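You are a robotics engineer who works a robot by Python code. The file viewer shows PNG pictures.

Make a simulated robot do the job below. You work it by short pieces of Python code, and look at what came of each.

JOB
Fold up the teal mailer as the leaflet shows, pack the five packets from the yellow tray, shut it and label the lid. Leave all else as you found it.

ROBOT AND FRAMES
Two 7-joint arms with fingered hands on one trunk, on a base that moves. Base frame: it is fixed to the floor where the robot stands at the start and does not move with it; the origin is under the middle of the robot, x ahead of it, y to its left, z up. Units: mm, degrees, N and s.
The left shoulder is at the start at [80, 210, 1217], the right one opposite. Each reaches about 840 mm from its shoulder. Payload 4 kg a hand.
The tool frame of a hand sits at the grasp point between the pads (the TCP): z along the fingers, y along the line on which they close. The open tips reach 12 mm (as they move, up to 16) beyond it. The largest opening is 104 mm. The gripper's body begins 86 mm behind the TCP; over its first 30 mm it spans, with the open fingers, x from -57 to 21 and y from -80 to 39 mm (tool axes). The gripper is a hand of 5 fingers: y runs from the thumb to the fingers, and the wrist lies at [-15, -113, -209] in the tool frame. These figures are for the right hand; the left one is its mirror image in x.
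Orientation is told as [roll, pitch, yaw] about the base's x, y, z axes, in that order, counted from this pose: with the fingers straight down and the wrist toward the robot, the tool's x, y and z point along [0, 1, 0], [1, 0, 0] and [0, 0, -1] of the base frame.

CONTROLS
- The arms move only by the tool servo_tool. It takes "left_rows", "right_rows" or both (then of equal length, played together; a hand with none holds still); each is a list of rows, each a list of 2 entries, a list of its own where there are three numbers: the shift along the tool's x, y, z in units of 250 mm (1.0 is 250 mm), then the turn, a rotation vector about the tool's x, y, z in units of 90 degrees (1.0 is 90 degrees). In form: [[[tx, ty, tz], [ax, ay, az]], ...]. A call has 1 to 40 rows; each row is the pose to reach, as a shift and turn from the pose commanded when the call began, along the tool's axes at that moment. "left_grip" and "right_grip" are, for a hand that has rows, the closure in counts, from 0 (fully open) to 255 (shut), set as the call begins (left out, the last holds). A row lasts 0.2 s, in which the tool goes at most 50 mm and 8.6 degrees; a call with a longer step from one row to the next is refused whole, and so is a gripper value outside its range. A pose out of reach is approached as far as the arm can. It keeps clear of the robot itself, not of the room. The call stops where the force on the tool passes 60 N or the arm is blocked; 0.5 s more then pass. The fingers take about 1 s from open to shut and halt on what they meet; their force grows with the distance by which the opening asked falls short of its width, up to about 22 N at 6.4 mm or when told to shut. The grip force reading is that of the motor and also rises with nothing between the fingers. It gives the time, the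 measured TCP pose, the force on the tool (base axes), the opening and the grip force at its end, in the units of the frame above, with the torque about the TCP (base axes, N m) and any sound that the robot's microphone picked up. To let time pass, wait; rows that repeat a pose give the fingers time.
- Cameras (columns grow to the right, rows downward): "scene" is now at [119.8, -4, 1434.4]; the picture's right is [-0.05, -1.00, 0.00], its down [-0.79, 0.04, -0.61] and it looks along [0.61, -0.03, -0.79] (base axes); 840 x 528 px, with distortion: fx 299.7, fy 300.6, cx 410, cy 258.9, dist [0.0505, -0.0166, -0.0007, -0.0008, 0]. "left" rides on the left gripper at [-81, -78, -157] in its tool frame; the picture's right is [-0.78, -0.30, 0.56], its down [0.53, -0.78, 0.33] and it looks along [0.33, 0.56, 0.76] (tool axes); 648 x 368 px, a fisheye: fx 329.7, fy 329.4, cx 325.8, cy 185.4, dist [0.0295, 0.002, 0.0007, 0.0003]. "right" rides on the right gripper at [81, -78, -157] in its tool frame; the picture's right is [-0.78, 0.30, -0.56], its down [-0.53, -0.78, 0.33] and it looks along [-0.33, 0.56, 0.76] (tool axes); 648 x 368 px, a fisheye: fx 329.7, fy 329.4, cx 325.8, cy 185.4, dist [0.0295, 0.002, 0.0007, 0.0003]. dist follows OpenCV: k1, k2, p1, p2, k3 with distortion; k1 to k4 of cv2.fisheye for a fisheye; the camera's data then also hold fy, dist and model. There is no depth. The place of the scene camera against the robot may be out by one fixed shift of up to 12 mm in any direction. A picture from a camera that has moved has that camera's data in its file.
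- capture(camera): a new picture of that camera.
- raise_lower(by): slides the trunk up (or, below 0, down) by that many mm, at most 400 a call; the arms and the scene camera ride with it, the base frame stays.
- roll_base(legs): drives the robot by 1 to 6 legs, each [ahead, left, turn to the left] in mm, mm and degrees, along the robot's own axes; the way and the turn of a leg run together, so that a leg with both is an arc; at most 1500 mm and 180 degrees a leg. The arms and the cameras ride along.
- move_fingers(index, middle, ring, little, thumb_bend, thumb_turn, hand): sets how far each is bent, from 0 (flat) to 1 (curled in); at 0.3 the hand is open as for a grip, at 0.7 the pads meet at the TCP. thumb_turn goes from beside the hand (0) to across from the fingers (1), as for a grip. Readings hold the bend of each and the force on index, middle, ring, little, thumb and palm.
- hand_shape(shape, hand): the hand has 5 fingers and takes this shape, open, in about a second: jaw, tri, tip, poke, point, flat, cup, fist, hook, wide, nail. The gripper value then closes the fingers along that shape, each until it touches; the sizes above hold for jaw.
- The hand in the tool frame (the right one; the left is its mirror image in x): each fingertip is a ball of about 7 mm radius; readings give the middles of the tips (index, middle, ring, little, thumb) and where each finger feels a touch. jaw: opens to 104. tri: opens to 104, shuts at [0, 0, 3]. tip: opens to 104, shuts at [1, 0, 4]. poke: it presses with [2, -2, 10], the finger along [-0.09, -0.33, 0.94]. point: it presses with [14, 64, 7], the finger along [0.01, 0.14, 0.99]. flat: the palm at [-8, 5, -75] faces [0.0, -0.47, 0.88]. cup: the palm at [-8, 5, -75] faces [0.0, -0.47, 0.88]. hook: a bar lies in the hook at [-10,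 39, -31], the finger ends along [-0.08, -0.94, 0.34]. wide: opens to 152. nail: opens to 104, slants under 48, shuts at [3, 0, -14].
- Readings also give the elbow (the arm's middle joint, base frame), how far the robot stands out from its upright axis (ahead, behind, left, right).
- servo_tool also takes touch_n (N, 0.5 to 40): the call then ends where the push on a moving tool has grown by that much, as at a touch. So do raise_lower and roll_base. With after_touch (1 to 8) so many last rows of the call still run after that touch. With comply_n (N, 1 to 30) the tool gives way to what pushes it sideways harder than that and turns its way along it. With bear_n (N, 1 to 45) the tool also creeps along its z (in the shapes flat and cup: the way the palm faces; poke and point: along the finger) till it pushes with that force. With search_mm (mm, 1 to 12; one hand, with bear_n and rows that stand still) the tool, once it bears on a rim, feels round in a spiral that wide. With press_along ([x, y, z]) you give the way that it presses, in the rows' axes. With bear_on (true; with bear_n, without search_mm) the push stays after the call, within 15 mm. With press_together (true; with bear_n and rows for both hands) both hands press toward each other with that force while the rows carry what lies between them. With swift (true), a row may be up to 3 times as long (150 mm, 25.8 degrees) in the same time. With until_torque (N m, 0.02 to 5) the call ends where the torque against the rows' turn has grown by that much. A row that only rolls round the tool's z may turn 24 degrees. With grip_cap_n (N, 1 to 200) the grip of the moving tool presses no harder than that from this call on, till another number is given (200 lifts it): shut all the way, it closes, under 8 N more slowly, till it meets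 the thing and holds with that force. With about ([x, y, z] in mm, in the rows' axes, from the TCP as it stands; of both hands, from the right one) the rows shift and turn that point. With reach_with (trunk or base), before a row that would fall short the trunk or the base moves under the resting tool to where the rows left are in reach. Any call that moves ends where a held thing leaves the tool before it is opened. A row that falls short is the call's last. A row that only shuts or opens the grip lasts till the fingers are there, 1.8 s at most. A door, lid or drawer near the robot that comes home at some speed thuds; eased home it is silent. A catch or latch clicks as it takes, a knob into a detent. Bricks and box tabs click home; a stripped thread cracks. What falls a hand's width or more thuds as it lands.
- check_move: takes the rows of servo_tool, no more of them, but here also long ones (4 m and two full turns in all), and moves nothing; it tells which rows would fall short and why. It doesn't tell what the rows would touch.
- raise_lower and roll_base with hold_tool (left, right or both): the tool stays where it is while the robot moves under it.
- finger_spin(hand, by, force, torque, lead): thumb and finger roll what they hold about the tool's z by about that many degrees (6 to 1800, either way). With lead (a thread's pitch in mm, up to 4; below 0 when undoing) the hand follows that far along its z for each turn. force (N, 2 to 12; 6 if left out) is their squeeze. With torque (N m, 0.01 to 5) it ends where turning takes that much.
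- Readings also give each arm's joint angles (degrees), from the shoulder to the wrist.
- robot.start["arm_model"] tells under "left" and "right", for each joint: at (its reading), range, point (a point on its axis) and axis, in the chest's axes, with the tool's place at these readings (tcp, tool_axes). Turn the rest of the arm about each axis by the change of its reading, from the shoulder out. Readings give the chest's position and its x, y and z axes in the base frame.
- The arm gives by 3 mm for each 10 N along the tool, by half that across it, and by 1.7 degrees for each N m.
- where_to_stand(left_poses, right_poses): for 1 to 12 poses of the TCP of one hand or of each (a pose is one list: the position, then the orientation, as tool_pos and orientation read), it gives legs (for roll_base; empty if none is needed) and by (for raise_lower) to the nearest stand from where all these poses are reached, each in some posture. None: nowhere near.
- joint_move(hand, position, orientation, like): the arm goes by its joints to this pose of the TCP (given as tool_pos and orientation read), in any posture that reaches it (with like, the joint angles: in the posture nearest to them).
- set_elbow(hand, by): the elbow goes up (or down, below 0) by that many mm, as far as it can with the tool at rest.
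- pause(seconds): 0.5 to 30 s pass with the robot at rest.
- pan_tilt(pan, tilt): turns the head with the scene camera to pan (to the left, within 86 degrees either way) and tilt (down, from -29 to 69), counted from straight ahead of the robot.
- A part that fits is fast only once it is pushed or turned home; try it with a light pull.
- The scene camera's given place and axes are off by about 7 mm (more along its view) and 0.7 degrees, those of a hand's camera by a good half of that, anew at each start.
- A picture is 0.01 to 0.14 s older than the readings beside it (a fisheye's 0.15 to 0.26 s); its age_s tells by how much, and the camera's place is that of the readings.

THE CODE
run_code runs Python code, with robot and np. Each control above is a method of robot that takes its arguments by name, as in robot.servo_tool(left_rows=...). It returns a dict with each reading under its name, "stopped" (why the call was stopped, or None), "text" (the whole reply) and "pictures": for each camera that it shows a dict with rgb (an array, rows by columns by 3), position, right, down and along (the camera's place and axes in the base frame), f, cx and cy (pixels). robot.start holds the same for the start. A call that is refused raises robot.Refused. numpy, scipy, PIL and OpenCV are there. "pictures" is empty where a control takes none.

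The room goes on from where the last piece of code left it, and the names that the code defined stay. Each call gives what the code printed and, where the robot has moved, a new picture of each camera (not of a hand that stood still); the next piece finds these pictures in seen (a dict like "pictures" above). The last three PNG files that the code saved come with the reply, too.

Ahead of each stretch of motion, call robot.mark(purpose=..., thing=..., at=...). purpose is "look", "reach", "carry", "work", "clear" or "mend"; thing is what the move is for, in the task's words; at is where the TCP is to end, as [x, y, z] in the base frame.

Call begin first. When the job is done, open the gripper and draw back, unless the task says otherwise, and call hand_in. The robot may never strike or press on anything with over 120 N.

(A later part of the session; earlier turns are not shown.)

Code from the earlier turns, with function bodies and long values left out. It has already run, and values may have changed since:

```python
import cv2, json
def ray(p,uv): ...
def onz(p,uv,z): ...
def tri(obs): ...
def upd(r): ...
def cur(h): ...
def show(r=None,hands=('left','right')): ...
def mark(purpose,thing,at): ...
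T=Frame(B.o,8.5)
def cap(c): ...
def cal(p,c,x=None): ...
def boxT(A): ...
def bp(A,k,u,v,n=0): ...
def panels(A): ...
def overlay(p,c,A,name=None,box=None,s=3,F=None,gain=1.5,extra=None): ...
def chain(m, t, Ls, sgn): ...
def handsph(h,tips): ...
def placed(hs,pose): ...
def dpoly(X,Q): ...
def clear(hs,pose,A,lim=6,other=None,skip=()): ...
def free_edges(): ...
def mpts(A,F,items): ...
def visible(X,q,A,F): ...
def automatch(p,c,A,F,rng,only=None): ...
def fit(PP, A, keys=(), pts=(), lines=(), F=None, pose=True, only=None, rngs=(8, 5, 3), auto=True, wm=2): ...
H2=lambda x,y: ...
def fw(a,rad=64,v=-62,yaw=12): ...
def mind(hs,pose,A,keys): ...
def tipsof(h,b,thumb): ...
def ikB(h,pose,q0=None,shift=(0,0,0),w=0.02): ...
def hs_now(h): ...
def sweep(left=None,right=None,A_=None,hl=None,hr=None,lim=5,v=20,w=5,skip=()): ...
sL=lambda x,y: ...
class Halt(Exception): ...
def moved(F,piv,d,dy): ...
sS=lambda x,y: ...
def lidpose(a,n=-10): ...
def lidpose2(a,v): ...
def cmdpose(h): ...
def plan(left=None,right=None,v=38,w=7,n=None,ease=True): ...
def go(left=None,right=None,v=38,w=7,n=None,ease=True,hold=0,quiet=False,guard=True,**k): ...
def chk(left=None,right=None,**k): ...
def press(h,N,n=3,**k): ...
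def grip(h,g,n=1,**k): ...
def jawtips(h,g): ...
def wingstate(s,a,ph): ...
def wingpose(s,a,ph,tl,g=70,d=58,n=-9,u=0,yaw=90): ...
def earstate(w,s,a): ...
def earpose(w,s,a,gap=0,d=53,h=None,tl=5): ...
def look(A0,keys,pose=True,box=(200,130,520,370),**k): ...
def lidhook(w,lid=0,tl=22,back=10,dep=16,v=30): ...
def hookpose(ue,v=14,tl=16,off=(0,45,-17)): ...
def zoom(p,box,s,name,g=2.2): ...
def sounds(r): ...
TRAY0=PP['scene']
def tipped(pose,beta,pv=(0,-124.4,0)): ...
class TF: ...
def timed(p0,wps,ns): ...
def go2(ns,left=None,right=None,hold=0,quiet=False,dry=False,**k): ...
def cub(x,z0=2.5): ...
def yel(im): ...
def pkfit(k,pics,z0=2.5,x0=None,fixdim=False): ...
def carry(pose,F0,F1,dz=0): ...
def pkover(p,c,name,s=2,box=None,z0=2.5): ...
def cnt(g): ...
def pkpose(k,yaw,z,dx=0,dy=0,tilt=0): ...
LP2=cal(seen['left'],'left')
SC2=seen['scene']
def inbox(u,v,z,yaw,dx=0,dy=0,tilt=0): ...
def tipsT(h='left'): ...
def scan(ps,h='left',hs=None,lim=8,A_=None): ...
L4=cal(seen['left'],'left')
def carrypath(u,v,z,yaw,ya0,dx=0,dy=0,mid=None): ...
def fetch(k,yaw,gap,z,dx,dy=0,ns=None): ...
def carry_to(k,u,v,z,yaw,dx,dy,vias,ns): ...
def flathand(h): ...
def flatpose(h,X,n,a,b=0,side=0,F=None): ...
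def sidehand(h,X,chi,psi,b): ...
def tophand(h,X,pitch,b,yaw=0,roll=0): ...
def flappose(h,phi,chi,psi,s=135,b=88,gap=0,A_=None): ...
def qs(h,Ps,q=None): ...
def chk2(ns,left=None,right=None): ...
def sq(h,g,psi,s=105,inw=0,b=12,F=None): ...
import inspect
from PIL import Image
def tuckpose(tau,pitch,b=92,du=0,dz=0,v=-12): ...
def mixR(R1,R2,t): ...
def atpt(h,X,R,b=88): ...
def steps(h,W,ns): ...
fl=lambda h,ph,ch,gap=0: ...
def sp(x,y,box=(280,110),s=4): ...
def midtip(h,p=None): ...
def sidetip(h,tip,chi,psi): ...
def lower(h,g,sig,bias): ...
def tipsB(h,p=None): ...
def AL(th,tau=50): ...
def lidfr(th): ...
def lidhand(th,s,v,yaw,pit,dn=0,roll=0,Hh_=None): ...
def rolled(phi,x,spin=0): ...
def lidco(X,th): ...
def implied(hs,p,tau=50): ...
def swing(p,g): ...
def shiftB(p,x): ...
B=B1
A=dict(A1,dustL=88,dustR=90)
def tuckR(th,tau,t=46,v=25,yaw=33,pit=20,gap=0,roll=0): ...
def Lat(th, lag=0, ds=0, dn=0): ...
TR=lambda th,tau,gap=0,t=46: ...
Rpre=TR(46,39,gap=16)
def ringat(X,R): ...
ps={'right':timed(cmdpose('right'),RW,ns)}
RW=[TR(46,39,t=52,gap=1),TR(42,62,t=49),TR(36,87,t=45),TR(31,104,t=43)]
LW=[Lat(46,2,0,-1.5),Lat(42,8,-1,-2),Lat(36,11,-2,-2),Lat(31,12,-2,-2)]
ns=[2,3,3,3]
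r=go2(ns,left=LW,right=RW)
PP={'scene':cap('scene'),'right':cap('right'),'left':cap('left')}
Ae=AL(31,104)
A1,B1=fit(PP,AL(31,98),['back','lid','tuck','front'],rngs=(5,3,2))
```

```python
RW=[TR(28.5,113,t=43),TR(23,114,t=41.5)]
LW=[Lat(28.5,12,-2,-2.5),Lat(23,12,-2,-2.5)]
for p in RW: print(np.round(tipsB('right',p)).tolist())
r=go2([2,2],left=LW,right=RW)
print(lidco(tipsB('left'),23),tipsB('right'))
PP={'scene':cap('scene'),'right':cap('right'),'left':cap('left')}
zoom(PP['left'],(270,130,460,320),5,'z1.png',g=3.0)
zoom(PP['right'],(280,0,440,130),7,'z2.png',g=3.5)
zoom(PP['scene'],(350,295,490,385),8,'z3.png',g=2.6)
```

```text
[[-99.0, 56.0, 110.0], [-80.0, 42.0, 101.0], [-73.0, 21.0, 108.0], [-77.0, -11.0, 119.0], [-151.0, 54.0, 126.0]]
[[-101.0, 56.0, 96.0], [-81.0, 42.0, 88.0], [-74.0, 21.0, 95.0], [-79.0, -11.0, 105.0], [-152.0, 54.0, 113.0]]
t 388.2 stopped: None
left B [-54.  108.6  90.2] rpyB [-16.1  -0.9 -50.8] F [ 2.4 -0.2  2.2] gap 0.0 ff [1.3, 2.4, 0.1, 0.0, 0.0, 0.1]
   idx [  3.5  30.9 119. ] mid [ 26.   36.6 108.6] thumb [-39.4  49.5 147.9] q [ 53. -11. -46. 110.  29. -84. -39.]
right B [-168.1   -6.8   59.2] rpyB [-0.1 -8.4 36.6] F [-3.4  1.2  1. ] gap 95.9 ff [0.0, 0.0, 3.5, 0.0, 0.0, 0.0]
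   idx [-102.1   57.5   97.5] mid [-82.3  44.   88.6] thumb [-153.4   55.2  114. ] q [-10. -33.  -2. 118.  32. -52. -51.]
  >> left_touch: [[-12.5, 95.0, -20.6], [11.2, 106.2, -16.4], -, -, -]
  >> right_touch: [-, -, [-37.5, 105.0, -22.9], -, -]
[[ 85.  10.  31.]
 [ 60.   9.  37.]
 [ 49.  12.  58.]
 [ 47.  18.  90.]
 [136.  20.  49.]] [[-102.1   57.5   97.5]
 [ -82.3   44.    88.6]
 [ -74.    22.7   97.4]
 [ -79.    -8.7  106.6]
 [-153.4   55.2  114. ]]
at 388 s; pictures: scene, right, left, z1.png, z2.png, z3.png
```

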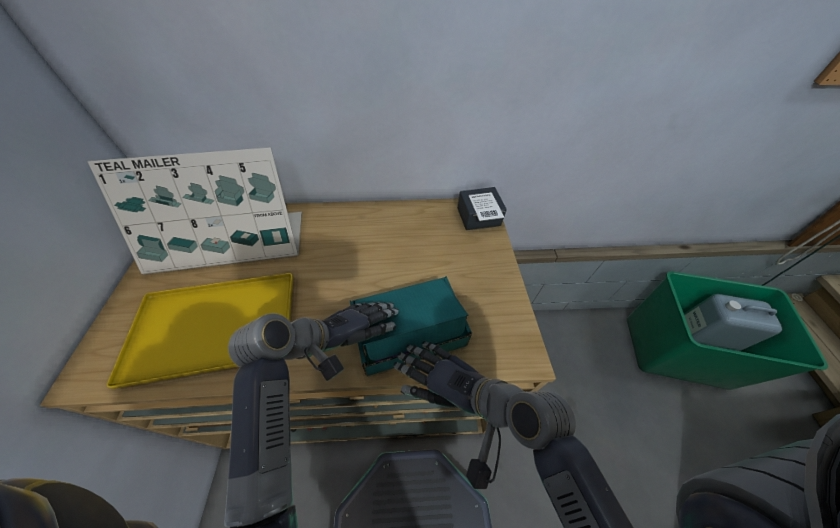

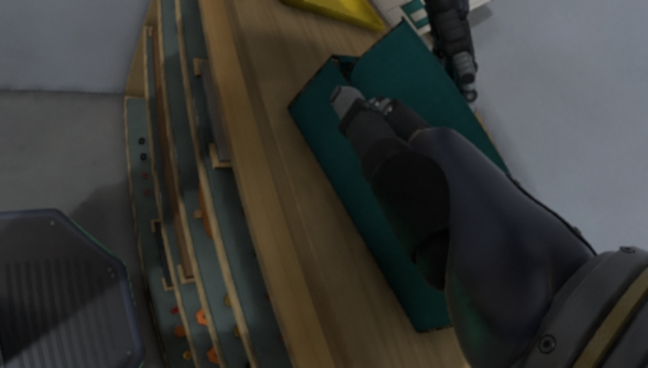

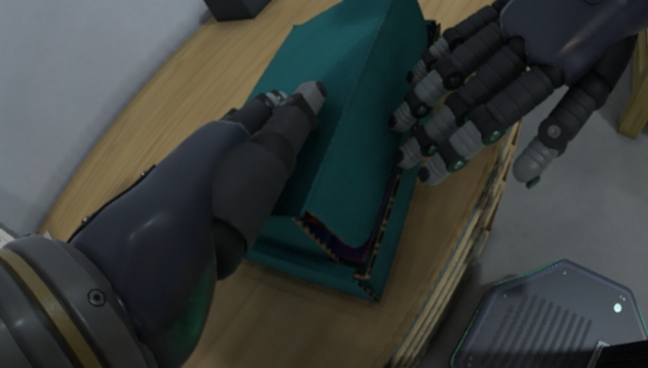

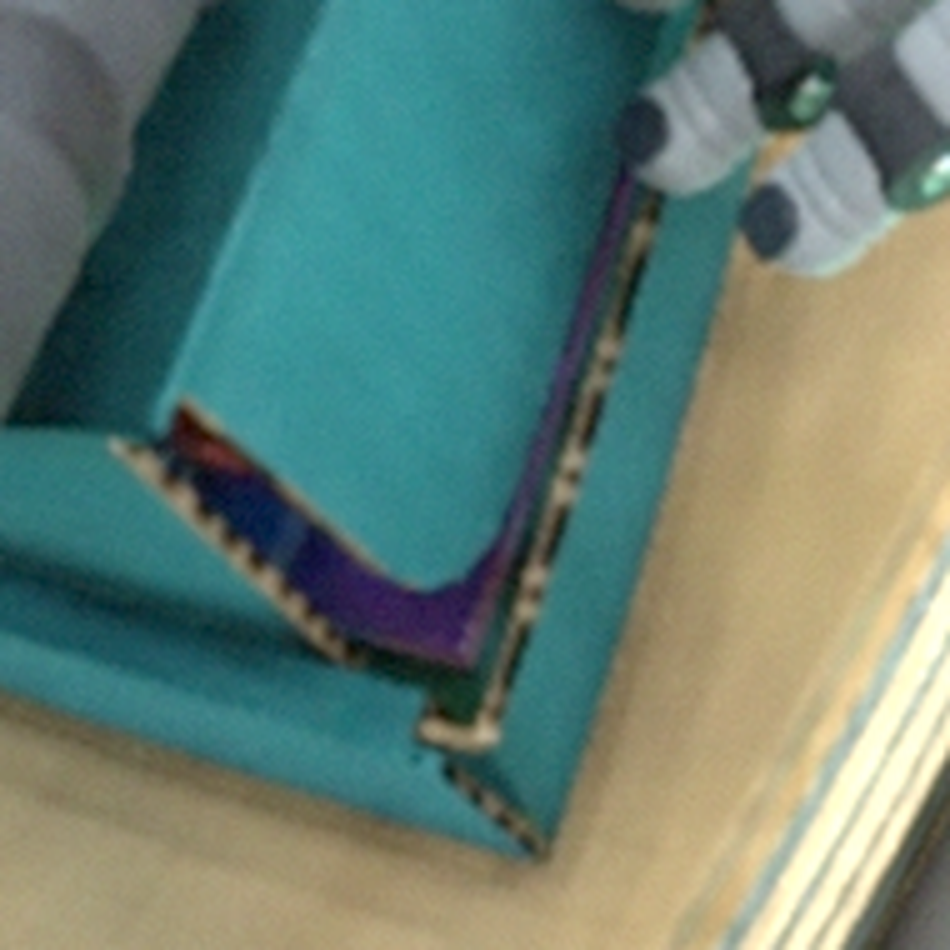

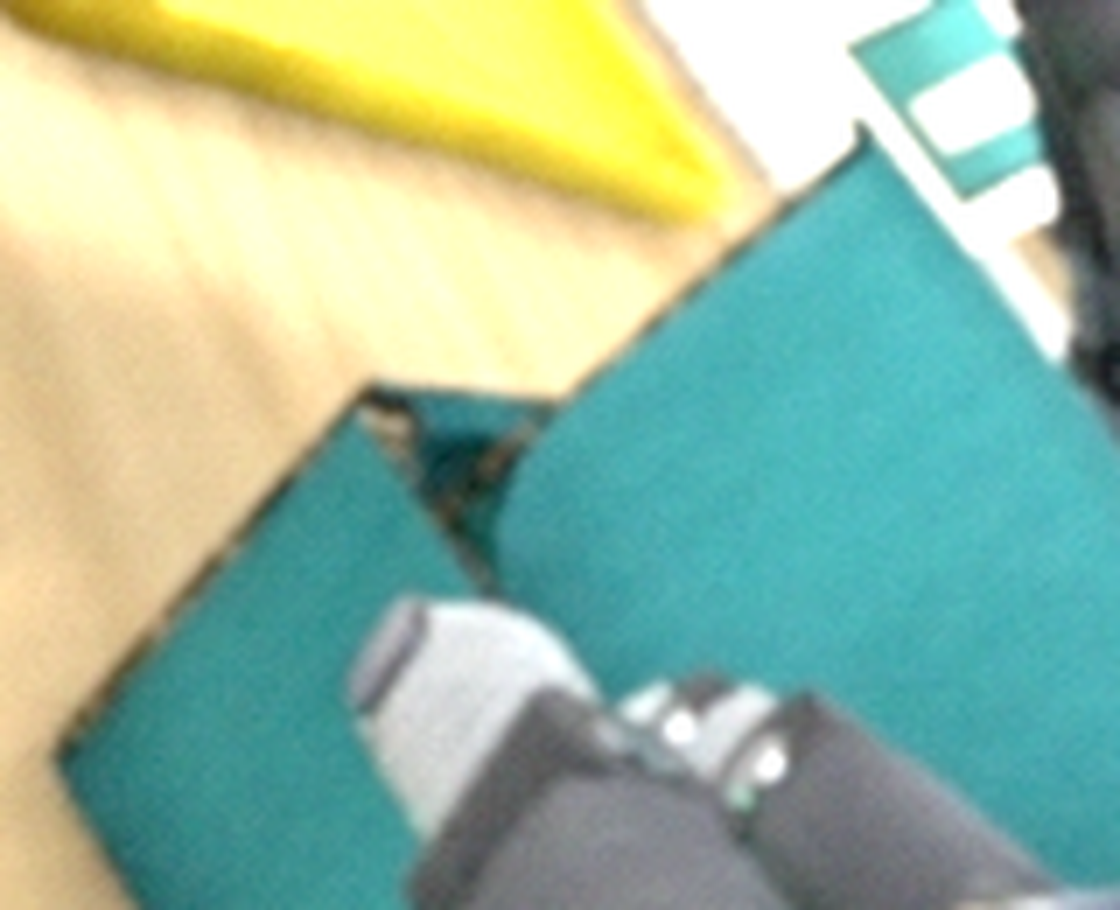

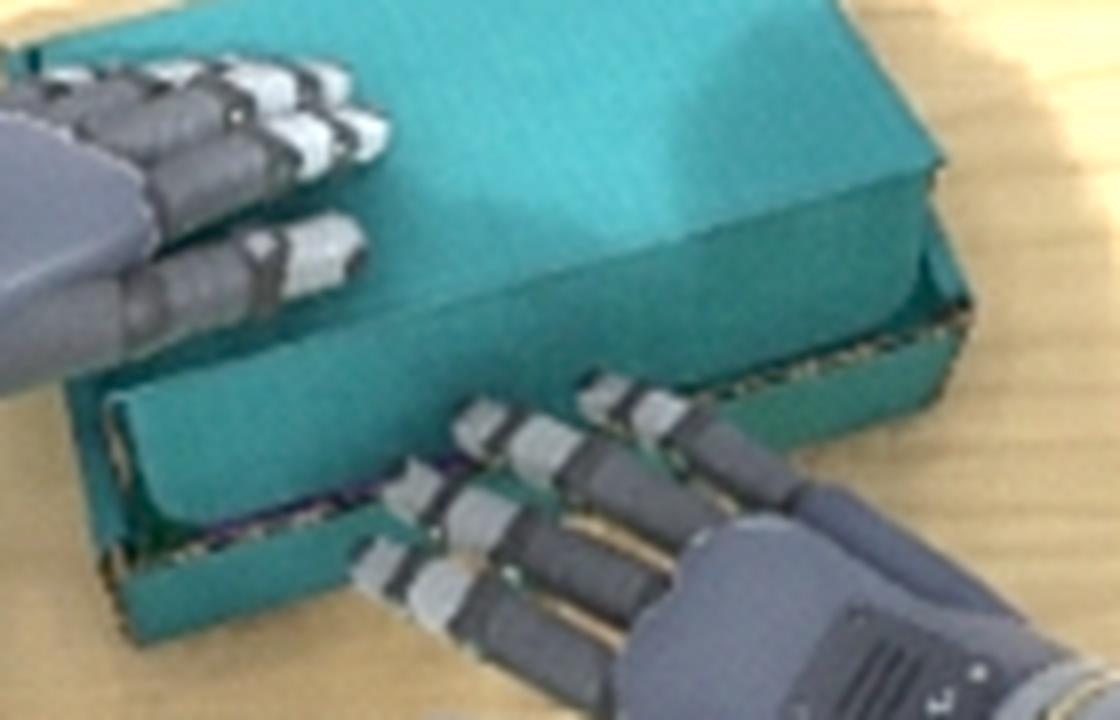

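```python
pr=cmdpose('right')
RW=[shiftB(pr,[-1,0,-1.5]),shiftB(pr,[-8,0,-1]),shiftB(pr,[-28,-14,12]),shiftB(pr,[-45,-60,40])]
LW=[Lat(18.5,11,-2,-3),Lat(13,9,-2.5,-3),Lat(7,6,-3,-2.5),Lat(1.5,3,-3,-2)]
mark('work','lid of the mailer',LW[-1][0])
r=go2([2,2,2,3],left=LW,right=RW)
print(lidco(tipsB('left'),0),tipsB('left'))
PP={'scene':cap('scene'),'right':cap('right'),'left':cap('left')}
zoom(PP['left'],(220,0,500,330),3,'z1.png',g=2.4)
zoom(PP['scene'],(340,265,490,390),7,'z3.png',g=2.4)
```

```text
t 391.8 stopped: None
left B [-42.3 111.3  34.8] rpyB [  8.6 -18.8 -56.1] F [-0.1  0.7  1.3] gap 96.2 ff [1.0, 0.4, 0.1, 0.1, 0.2, 0.0]
   idx [-8.8 33.7 88.1] mid [16.4 37.5 87.2] thumb [-59.4  51.8  91.5] q [ 27. -28. -18. 104.  46. -44. -82.]
right B [-211.   -68.3   97.1] rpyB [ 0.2 -8.1 36.2] F [0.3 0.1 0.5] gap 95.9 ff [0.0, 0.1, 0.1, 0.1, 0.1, 0.1]
   idx [-144.3   -4.4  135. ] mid [-124.7  -18.   125.9] thumb [-195.6   -6.4  151.9] q [-12. -42.  15. 128.  49. -61. -62.]
  >> left_touch: [[-12.6, 93.6, -19.8], [8.7, 102.6, -11.1], -, -, -]
[[ 87.  12.  34.]
 [ 61.  11.  37.]
 [ 50.  17.  58.]
 [ 48.  25.  91.]
 [137.  15.  52.]] [[ -8.8  33.7  88.1]
 [ 16.4  37.5  87.2]
 [ 27.6  58.3  93.6]
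 [ 29.8  91.1 101.1]
 [-59.4  51.8  91.5]]
at 392 s; pictures: scene, right, left, z1.png, z3.png
```

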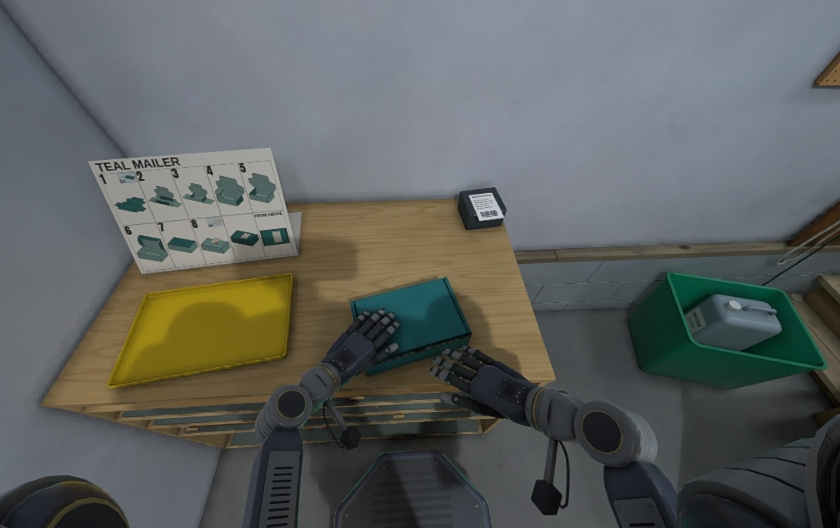

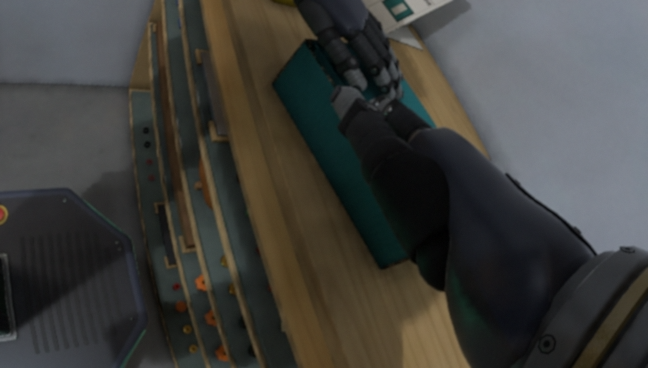

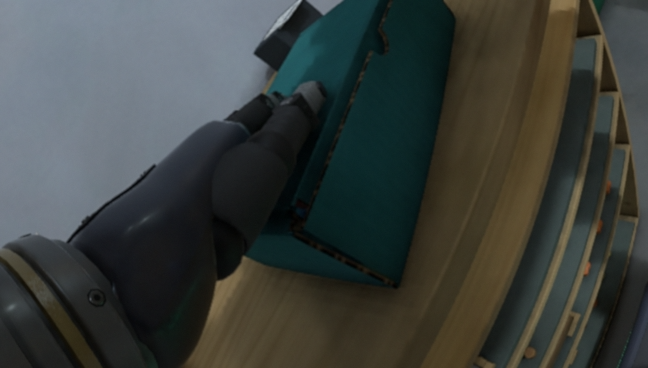

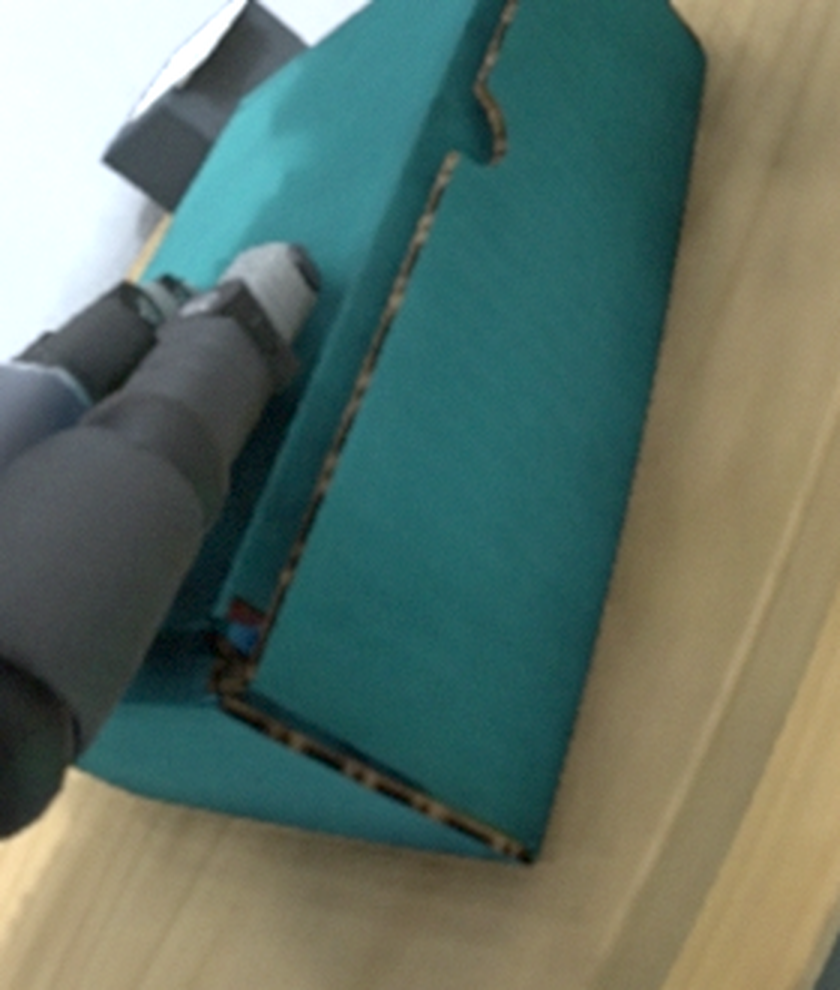

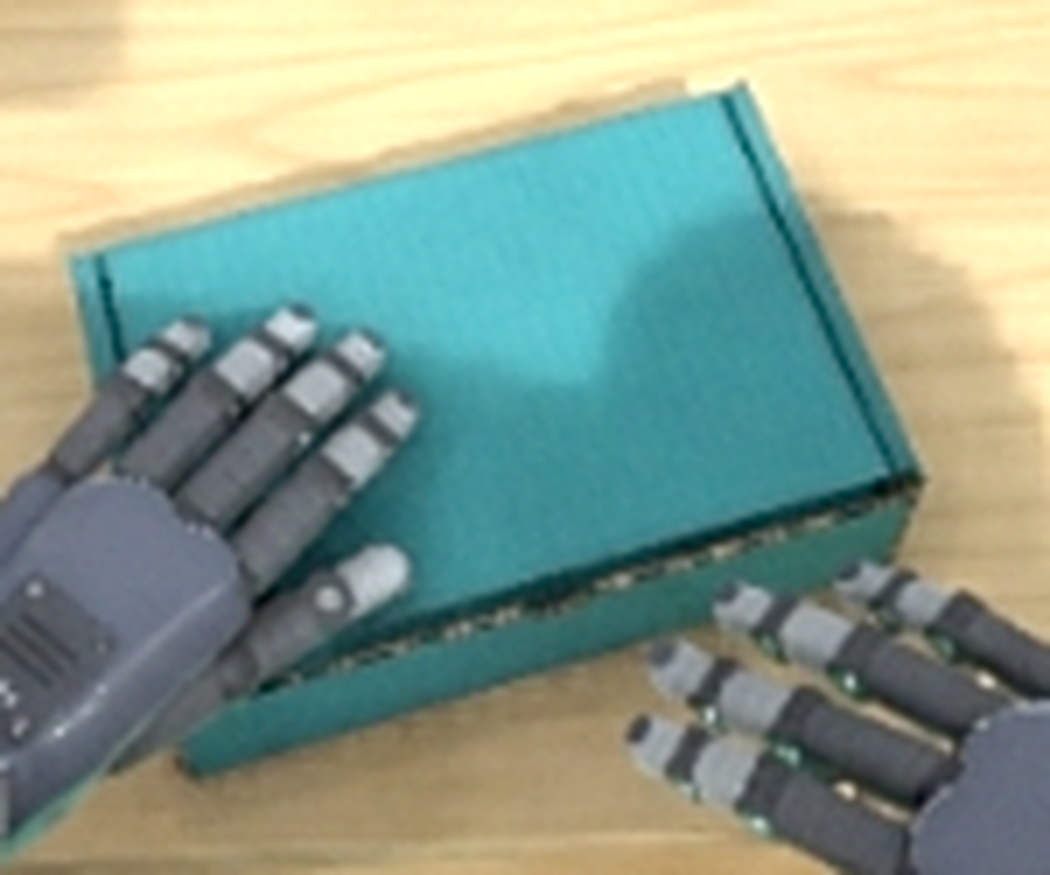

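```python
pl=cur('left')
r=go([shiftB(pl,[1,0,-10])],n=4,ease=False,touch_n=5)
print(tipsB('left')); sounds(r)
PP={'scene':cap('scene'),'right':cap('right'),'left':cap('left')}
zoom(PP['left'],(220,0,500,330),3,'z1.png',g=2.4)
zoom(PP['scene'],(340,265,490,390),7,'z3.png',g=2.4)
```

```text
t 393.1 stopped: None
left B [-41.9 111.7  25. ] rpyB [  8.5 -19.5 -56.1] F [-1.6  0.9  3.7] gap 0.0 ff [3.5, 1.0, 0.1, 0.0, 0.1, 0.1]
   idx [-7.7 32.9 80.6] mid [16.6 38.5 82.3] thumb [-59.4  52.9  82.2] q [ 26. -27. -18. 102.  48. -43. -84.]
  >> left_touch: [[-11.3, 95.9, -20.4], [9.9, 104.2, -16.1], -, -, -]
[[ -7.7  32.9  80.6]
 [ 16.6  38.5  82.3]
 [ 27.6  59.3  84.7]
 [ 29.8  92.2  91.9]
 [-59.4  52.9  82.2]]
SOUND: [] {}
at 393 s; pictures: scene, left, z1.png, z3.png
```

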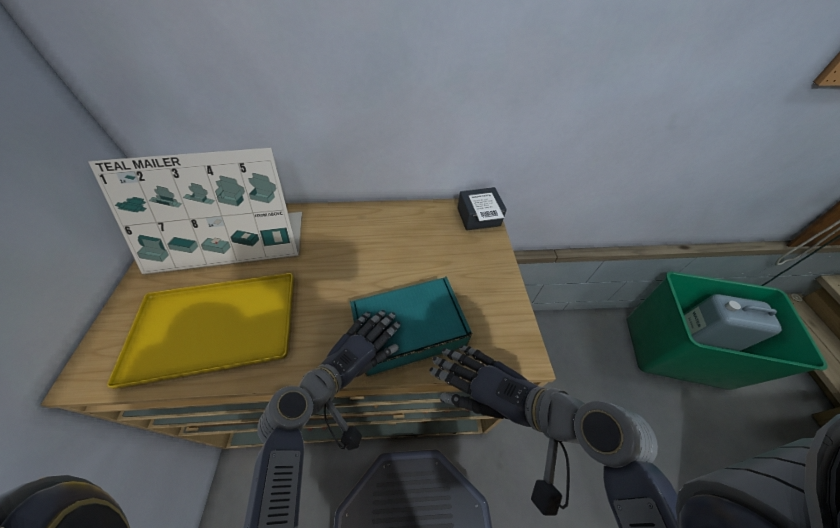

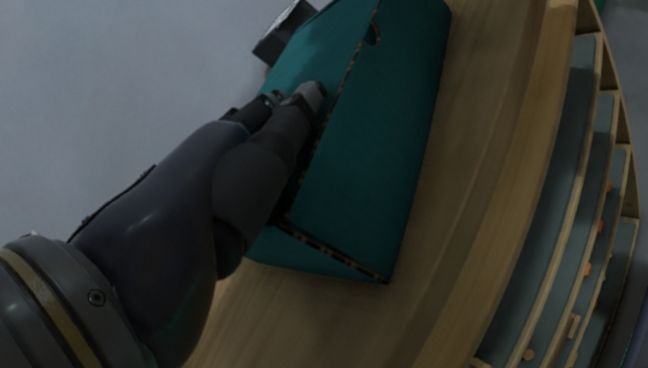

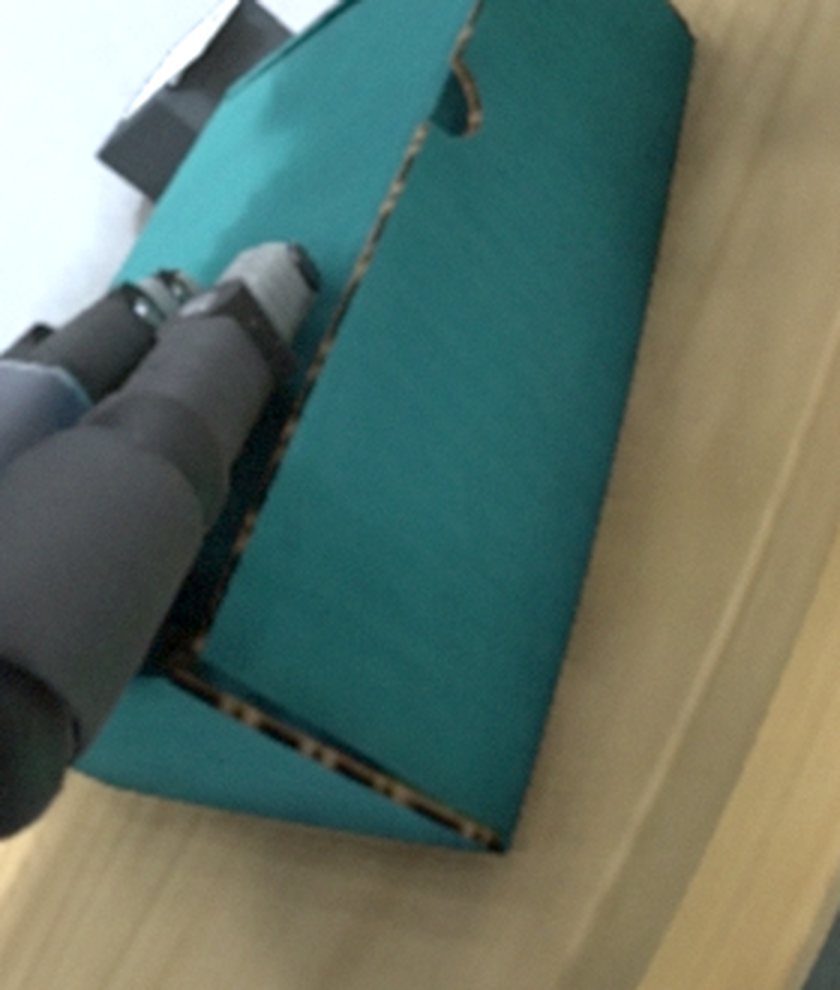

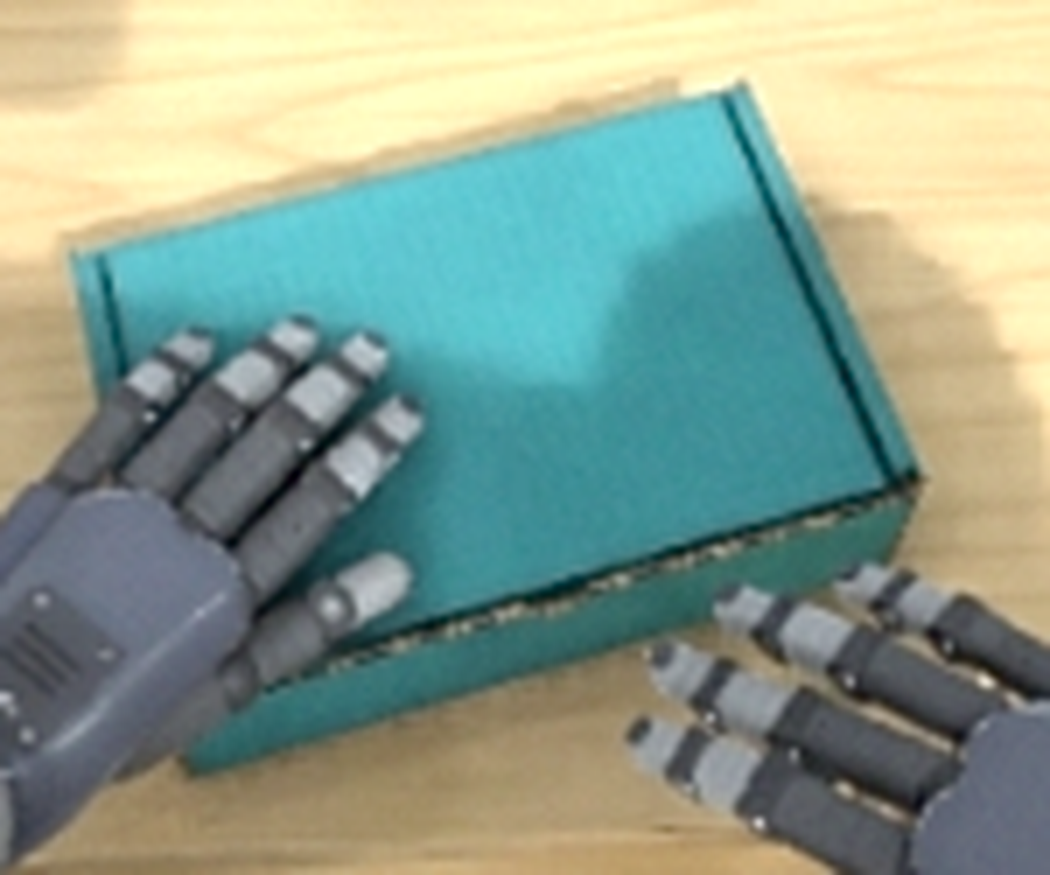

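```python
SC3=PP['scene']
for nm in ('SC1','SC2','SC3'):
    p=globals()[nm]; print(nm,T.l(cal(p,'scene')['position']))
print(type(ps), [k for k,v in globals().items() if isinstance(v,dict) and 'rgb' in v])
def z_(p,box,s,name,g=1.0):
    im=Image.fromarray(np.clip(p['rgb']*g,0,255).astype(np.uint8)).crop(box).resize(((box[2]-box[0])*s,(box[3]-box[1])*s),Image.BICUBIC); im.save(name)
z_(SC3,(450,178,520,238),14,'z1.png',1.4); z_(SC2,(455,152,525,212),14,'z2.png',1.4); z_(SC3,(100,205,300,275),6,'z3.png',1.5)
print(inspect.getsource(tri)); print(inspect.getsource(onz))
```

```text
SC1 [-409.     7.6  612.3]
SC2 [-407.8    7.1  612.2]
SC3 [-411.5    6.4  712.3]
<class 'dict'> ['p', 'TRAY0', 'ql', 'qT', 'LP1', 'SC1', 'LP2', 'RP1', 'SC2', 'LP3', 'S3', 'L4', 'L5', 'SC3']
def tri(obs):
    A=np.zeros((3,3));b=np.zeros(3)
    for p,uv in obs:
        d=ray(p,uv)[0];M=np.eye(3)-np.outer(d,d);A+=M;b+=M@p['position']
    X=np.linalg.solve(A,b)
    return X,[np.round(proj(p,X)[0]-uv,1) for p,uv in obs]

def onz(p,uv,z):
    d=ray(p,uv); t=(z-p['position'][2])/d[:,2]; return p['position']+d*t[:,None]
at 393 s; pictures: z1.png, z2.png, z3.png
```

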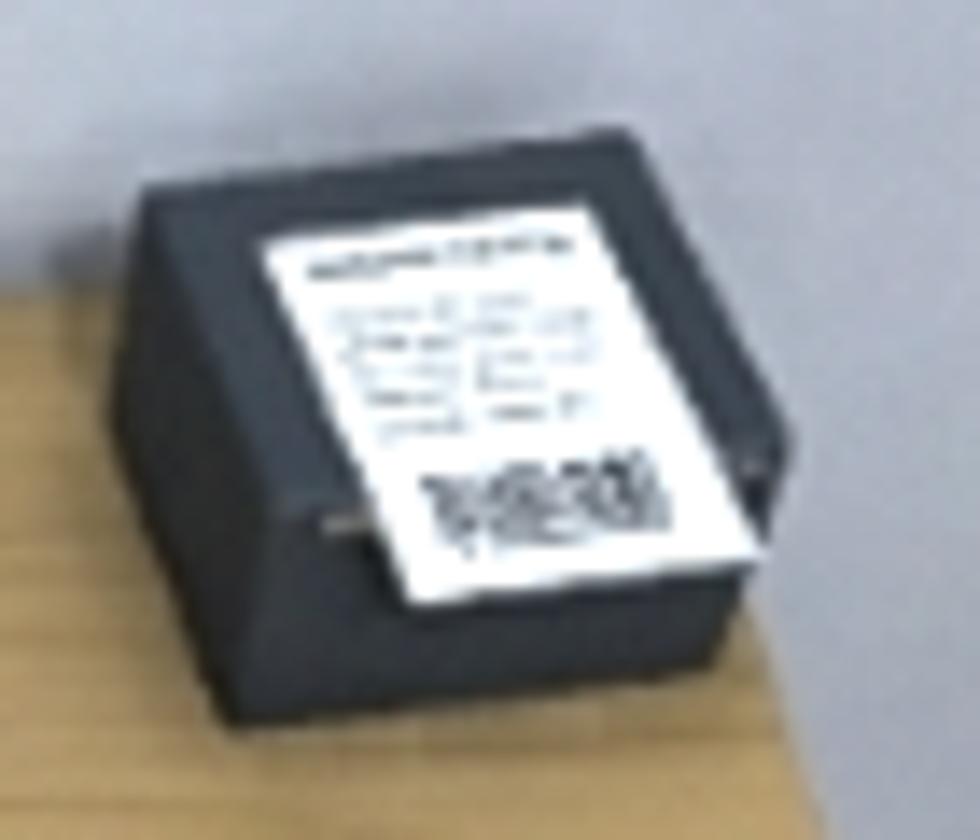

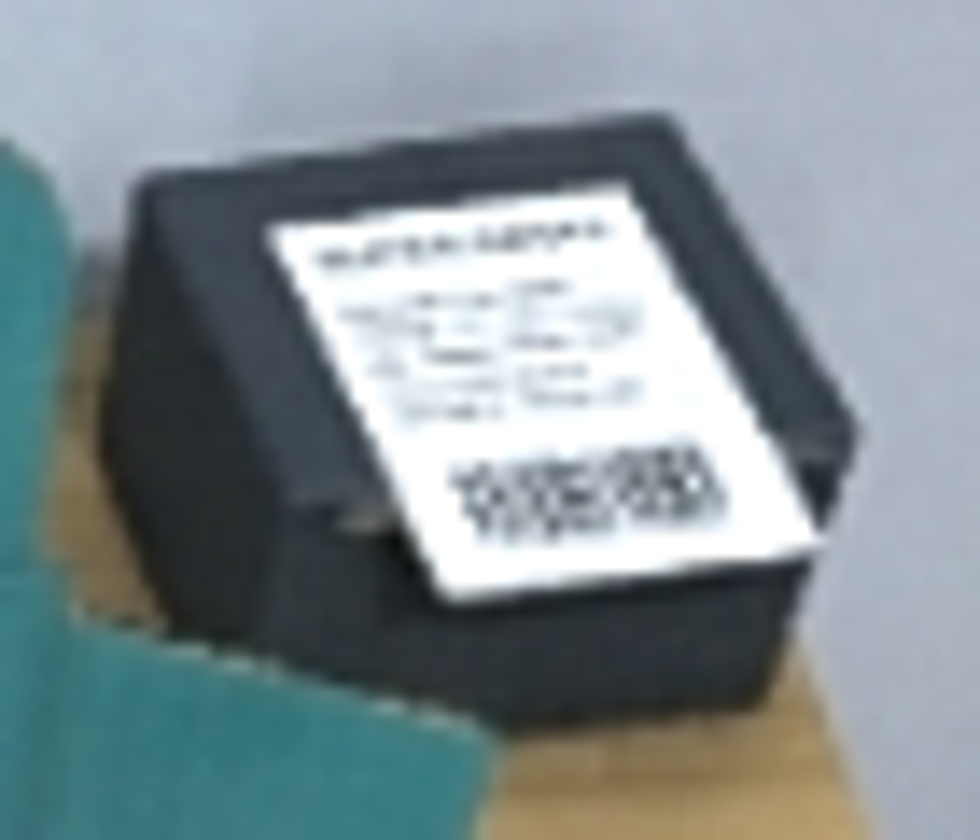

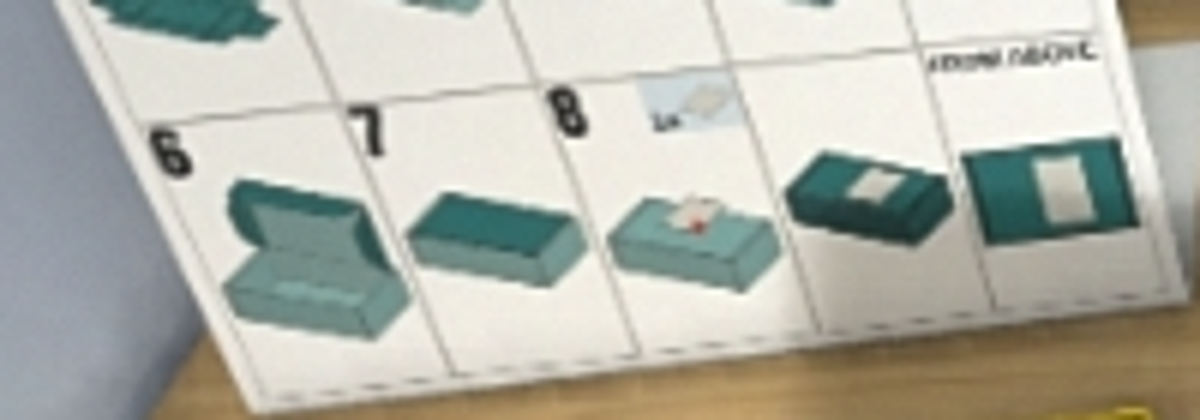

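```python
names=['p','TRAY0','ql','qT','LP1','LP2','RP1','LP3','S3','L4','L5']
ims=[]
for nm in names:
    v=globals()[nm]
    if isinstance(v,dict) and 'rgb' in v:
        im=Image.fromarray(v['rgb']).resize((420,240)); a=np.array(im).copy(); cv2.putText(a,nm,(5,20),0,0.7,(255,0,0),2); ims.append(a)
while len(ims)%3: ims.append(np.zeros_like(ims[0]))
Image.fromarray(np.vstack([np.hstack(ims[i:i+3]) for i in range(0,len(ims),3)])).save('m.png')
z_(SC2,(205,190,285,240),14,'z2.png',1.5)
z_(robot.start['pictures']['scene'],(0,0,840,528),1,'z1.png',1.3)
```

```text
at 393 s; pictures: m.png, z2.png, z1.png
```

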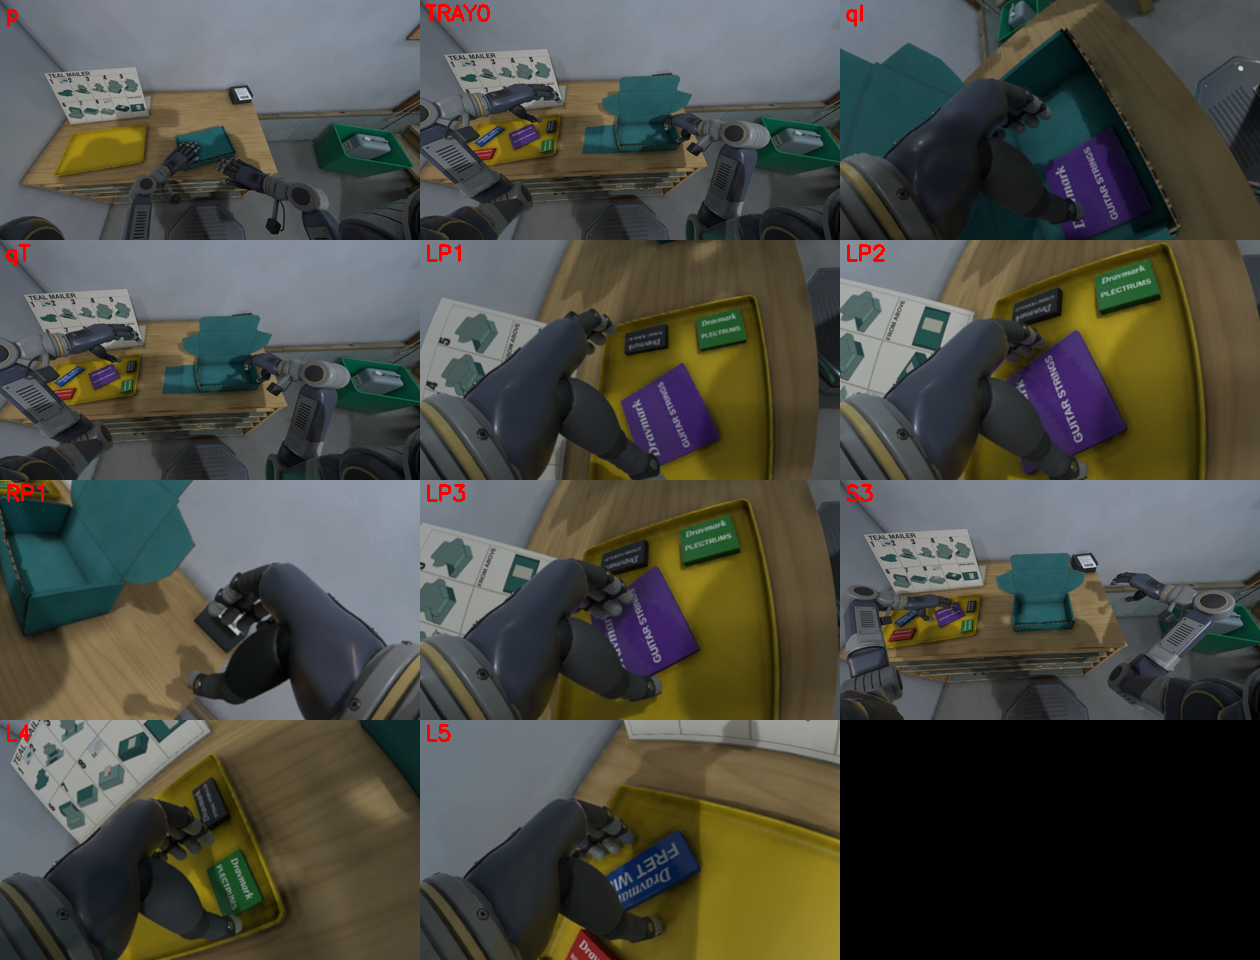

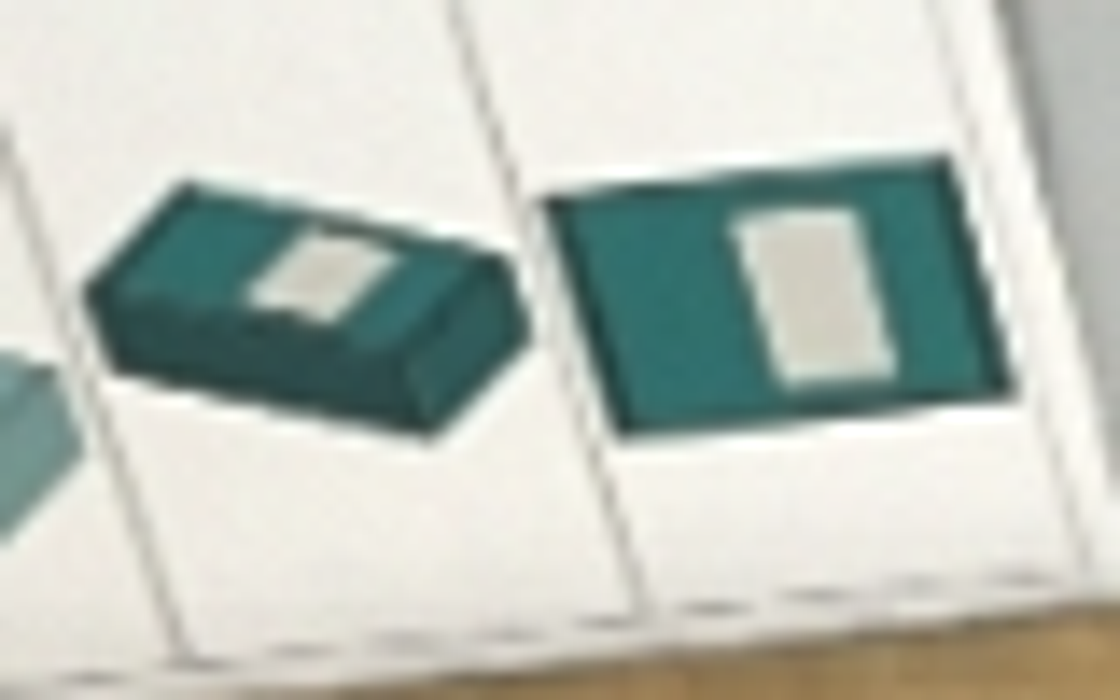

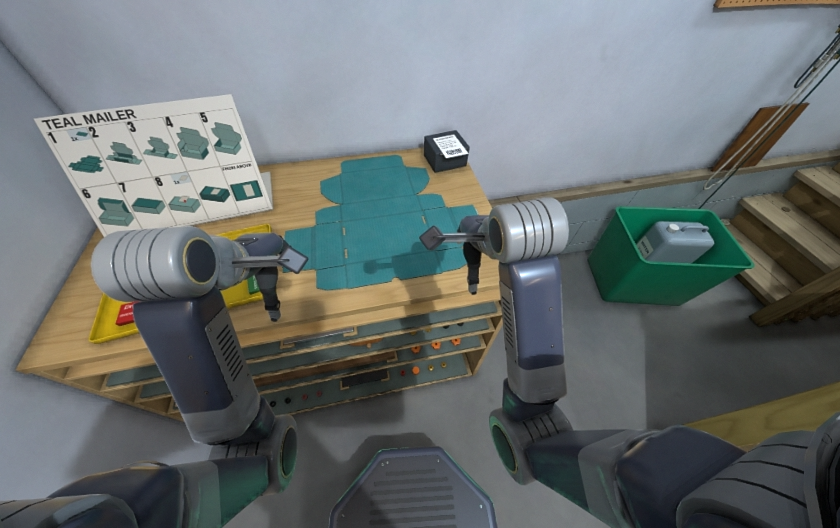

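```python
z_(LP2,(100,85,190,185),10,'z1.png',1.8)
z_(L4,(60,0,260,140),6,'z2.png',1.8)
```

```text
at 393 s; pictures: z1.png, z2.png
```

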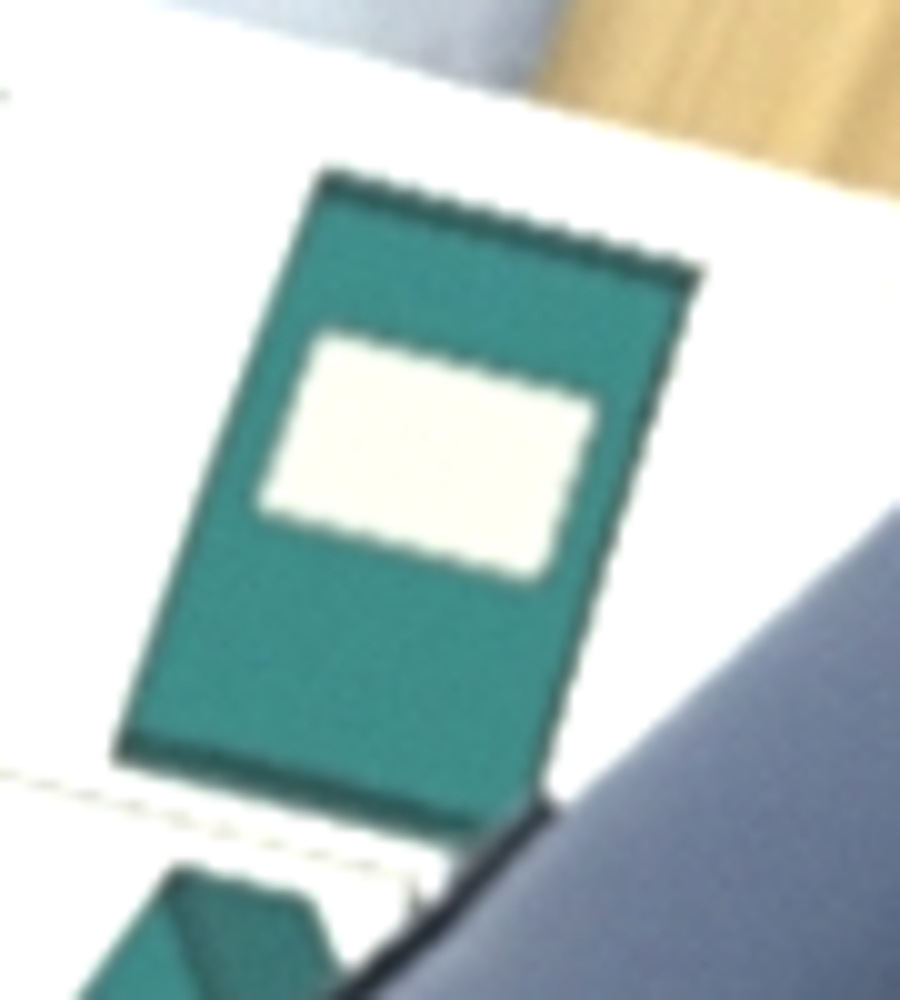

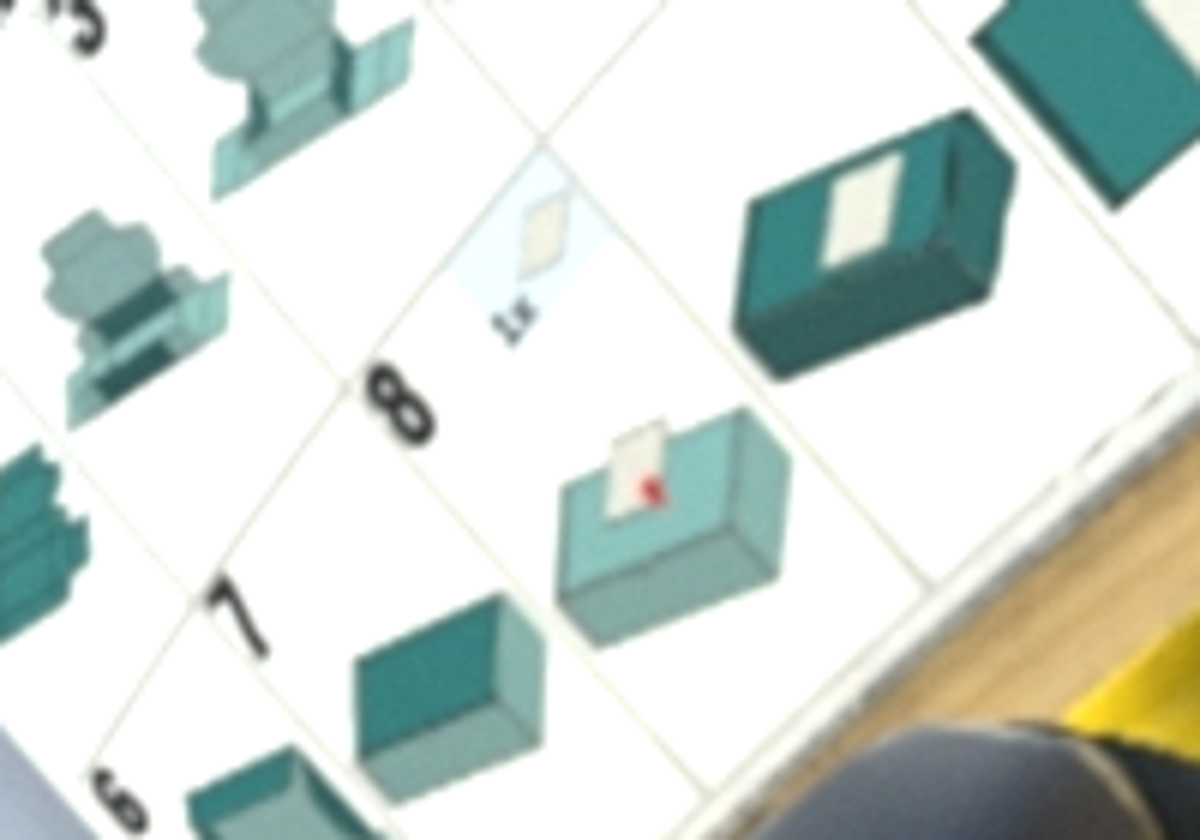

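```python
def npl(p,uv):
    d_=ray(p,np.array(uv,float)); Rc=np.c_[p['right'],p['down'],p['along']]; c_=d_@Rc; return c_[:,:2]/c_[:,2:]
def px(l,o,s): return [(o[0]+x/s-.5,o[1]+y/s-.5) for x,y in l]
bxm=np.float32([(81,-124.5),(81,124.5),(-81,124.5),(-81,-124.5)])
Hm=cv2.getPerspectiveTransform(np.float32(npl(LP2,px([(322,166),(110,760),(520,868),(704,268)],(100,85),10))),bxm)
Lb=cv2.perspectiveTransform(npl(LP2,px([(322,328),(598,400),(540,584),(256,512)],(100,85),10))[None],Hm)[0]; print(Lb,Lb.mean(0))
Hm=cv2.getPerspectiveTransform(np.float32(npl(SC2,px([(948,152),(540,198),(620,442),(1020,394)],(205,190),14))),bxm)
Lb=cv2.perspectiveTransform(npl(SC2,px([(856,203),(897,378),(783,391),(730,217)],(205,190),14))[None],Hm)[0]; print(Lb,Lb.mean(0))
P_s=robot.start['pictures']['scene']; z_(P_s,(415,120,485,180),14,'z1.png',1.4); z_(TRAY0,(440,130,560,220),8,'z2.png',1.4)
print(T.l(cal(P_s,'scene')['position']))
c2=px([(268,228),(628,184),(822,543),(447,603)],(455,152),14); c3=px([(260,243),(585,203),(768,555),(412,605)],(450,178),14)
for a,b in zip(c2,c3):
    X_,e_=tri([(cal(SC2,'scene'),a),(cal(SC3,'scene'),b)]); print(T.l(X_),e_)
for z in (70,80,90):
    Y=T.l(onz(cal(SC2,'scene'),np.array(c2),T.o[2]+z)); print(z,Y.round(0).tolist(),[round(np.linalg.norm(Y[i]-Y[(i+1)%4])) for i in range(4)])
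```

```text
[[ 57.  -58.8]
 [-57.5 -59.4]
 [-57.9  18. ]
 [ 57.1  19.1]] [ -0.3 -20.3]
[[ 55.2 -60.4]
 [-60.8 -52.9]
 [-60.5  17.9]
 [ 55.4  16.8]] [ -2.7 -19.7]
[-574.3   46.2  632.3]
[ 327.2 -211.7   78.1] [array([0., 0.]), array([-0.,  0.])]
[ 330.4 -285.8   83.3] [array([-0.1,  0. ]), array([0.1, 0. ])]
[ 224.5 -302.7   76.1] [array([0.4, 0.1]), array([-0.4, -0.1])]
[ 218.3 -228.1   70.8] [array([-0.2, -0. ]), array([0.2, 0.1])]
70 [[338.0, -215.0, 70.0], [349.0, -293.0, 70.0], [232.0, -305.0, 70.0], [219.0, -229.0, 70.0]] [79, 117, 77, 120]
80 [[325.0, -211.0, 80.0], [335.0, -288.0, 80.0], [220.0, -299.0, 80.0], [207.0, -225.0, 80.0]] [78, 115, 76, 118]
90 [[311.0, -207.0, 90.0], [321.0, -282.0, 90.0], [209.0, -294.0, 90.0], [196.0, -220.0, 90.0]] [76, 113, 75, 116]
at 393 s; pictures: z1.png, z2.png
```

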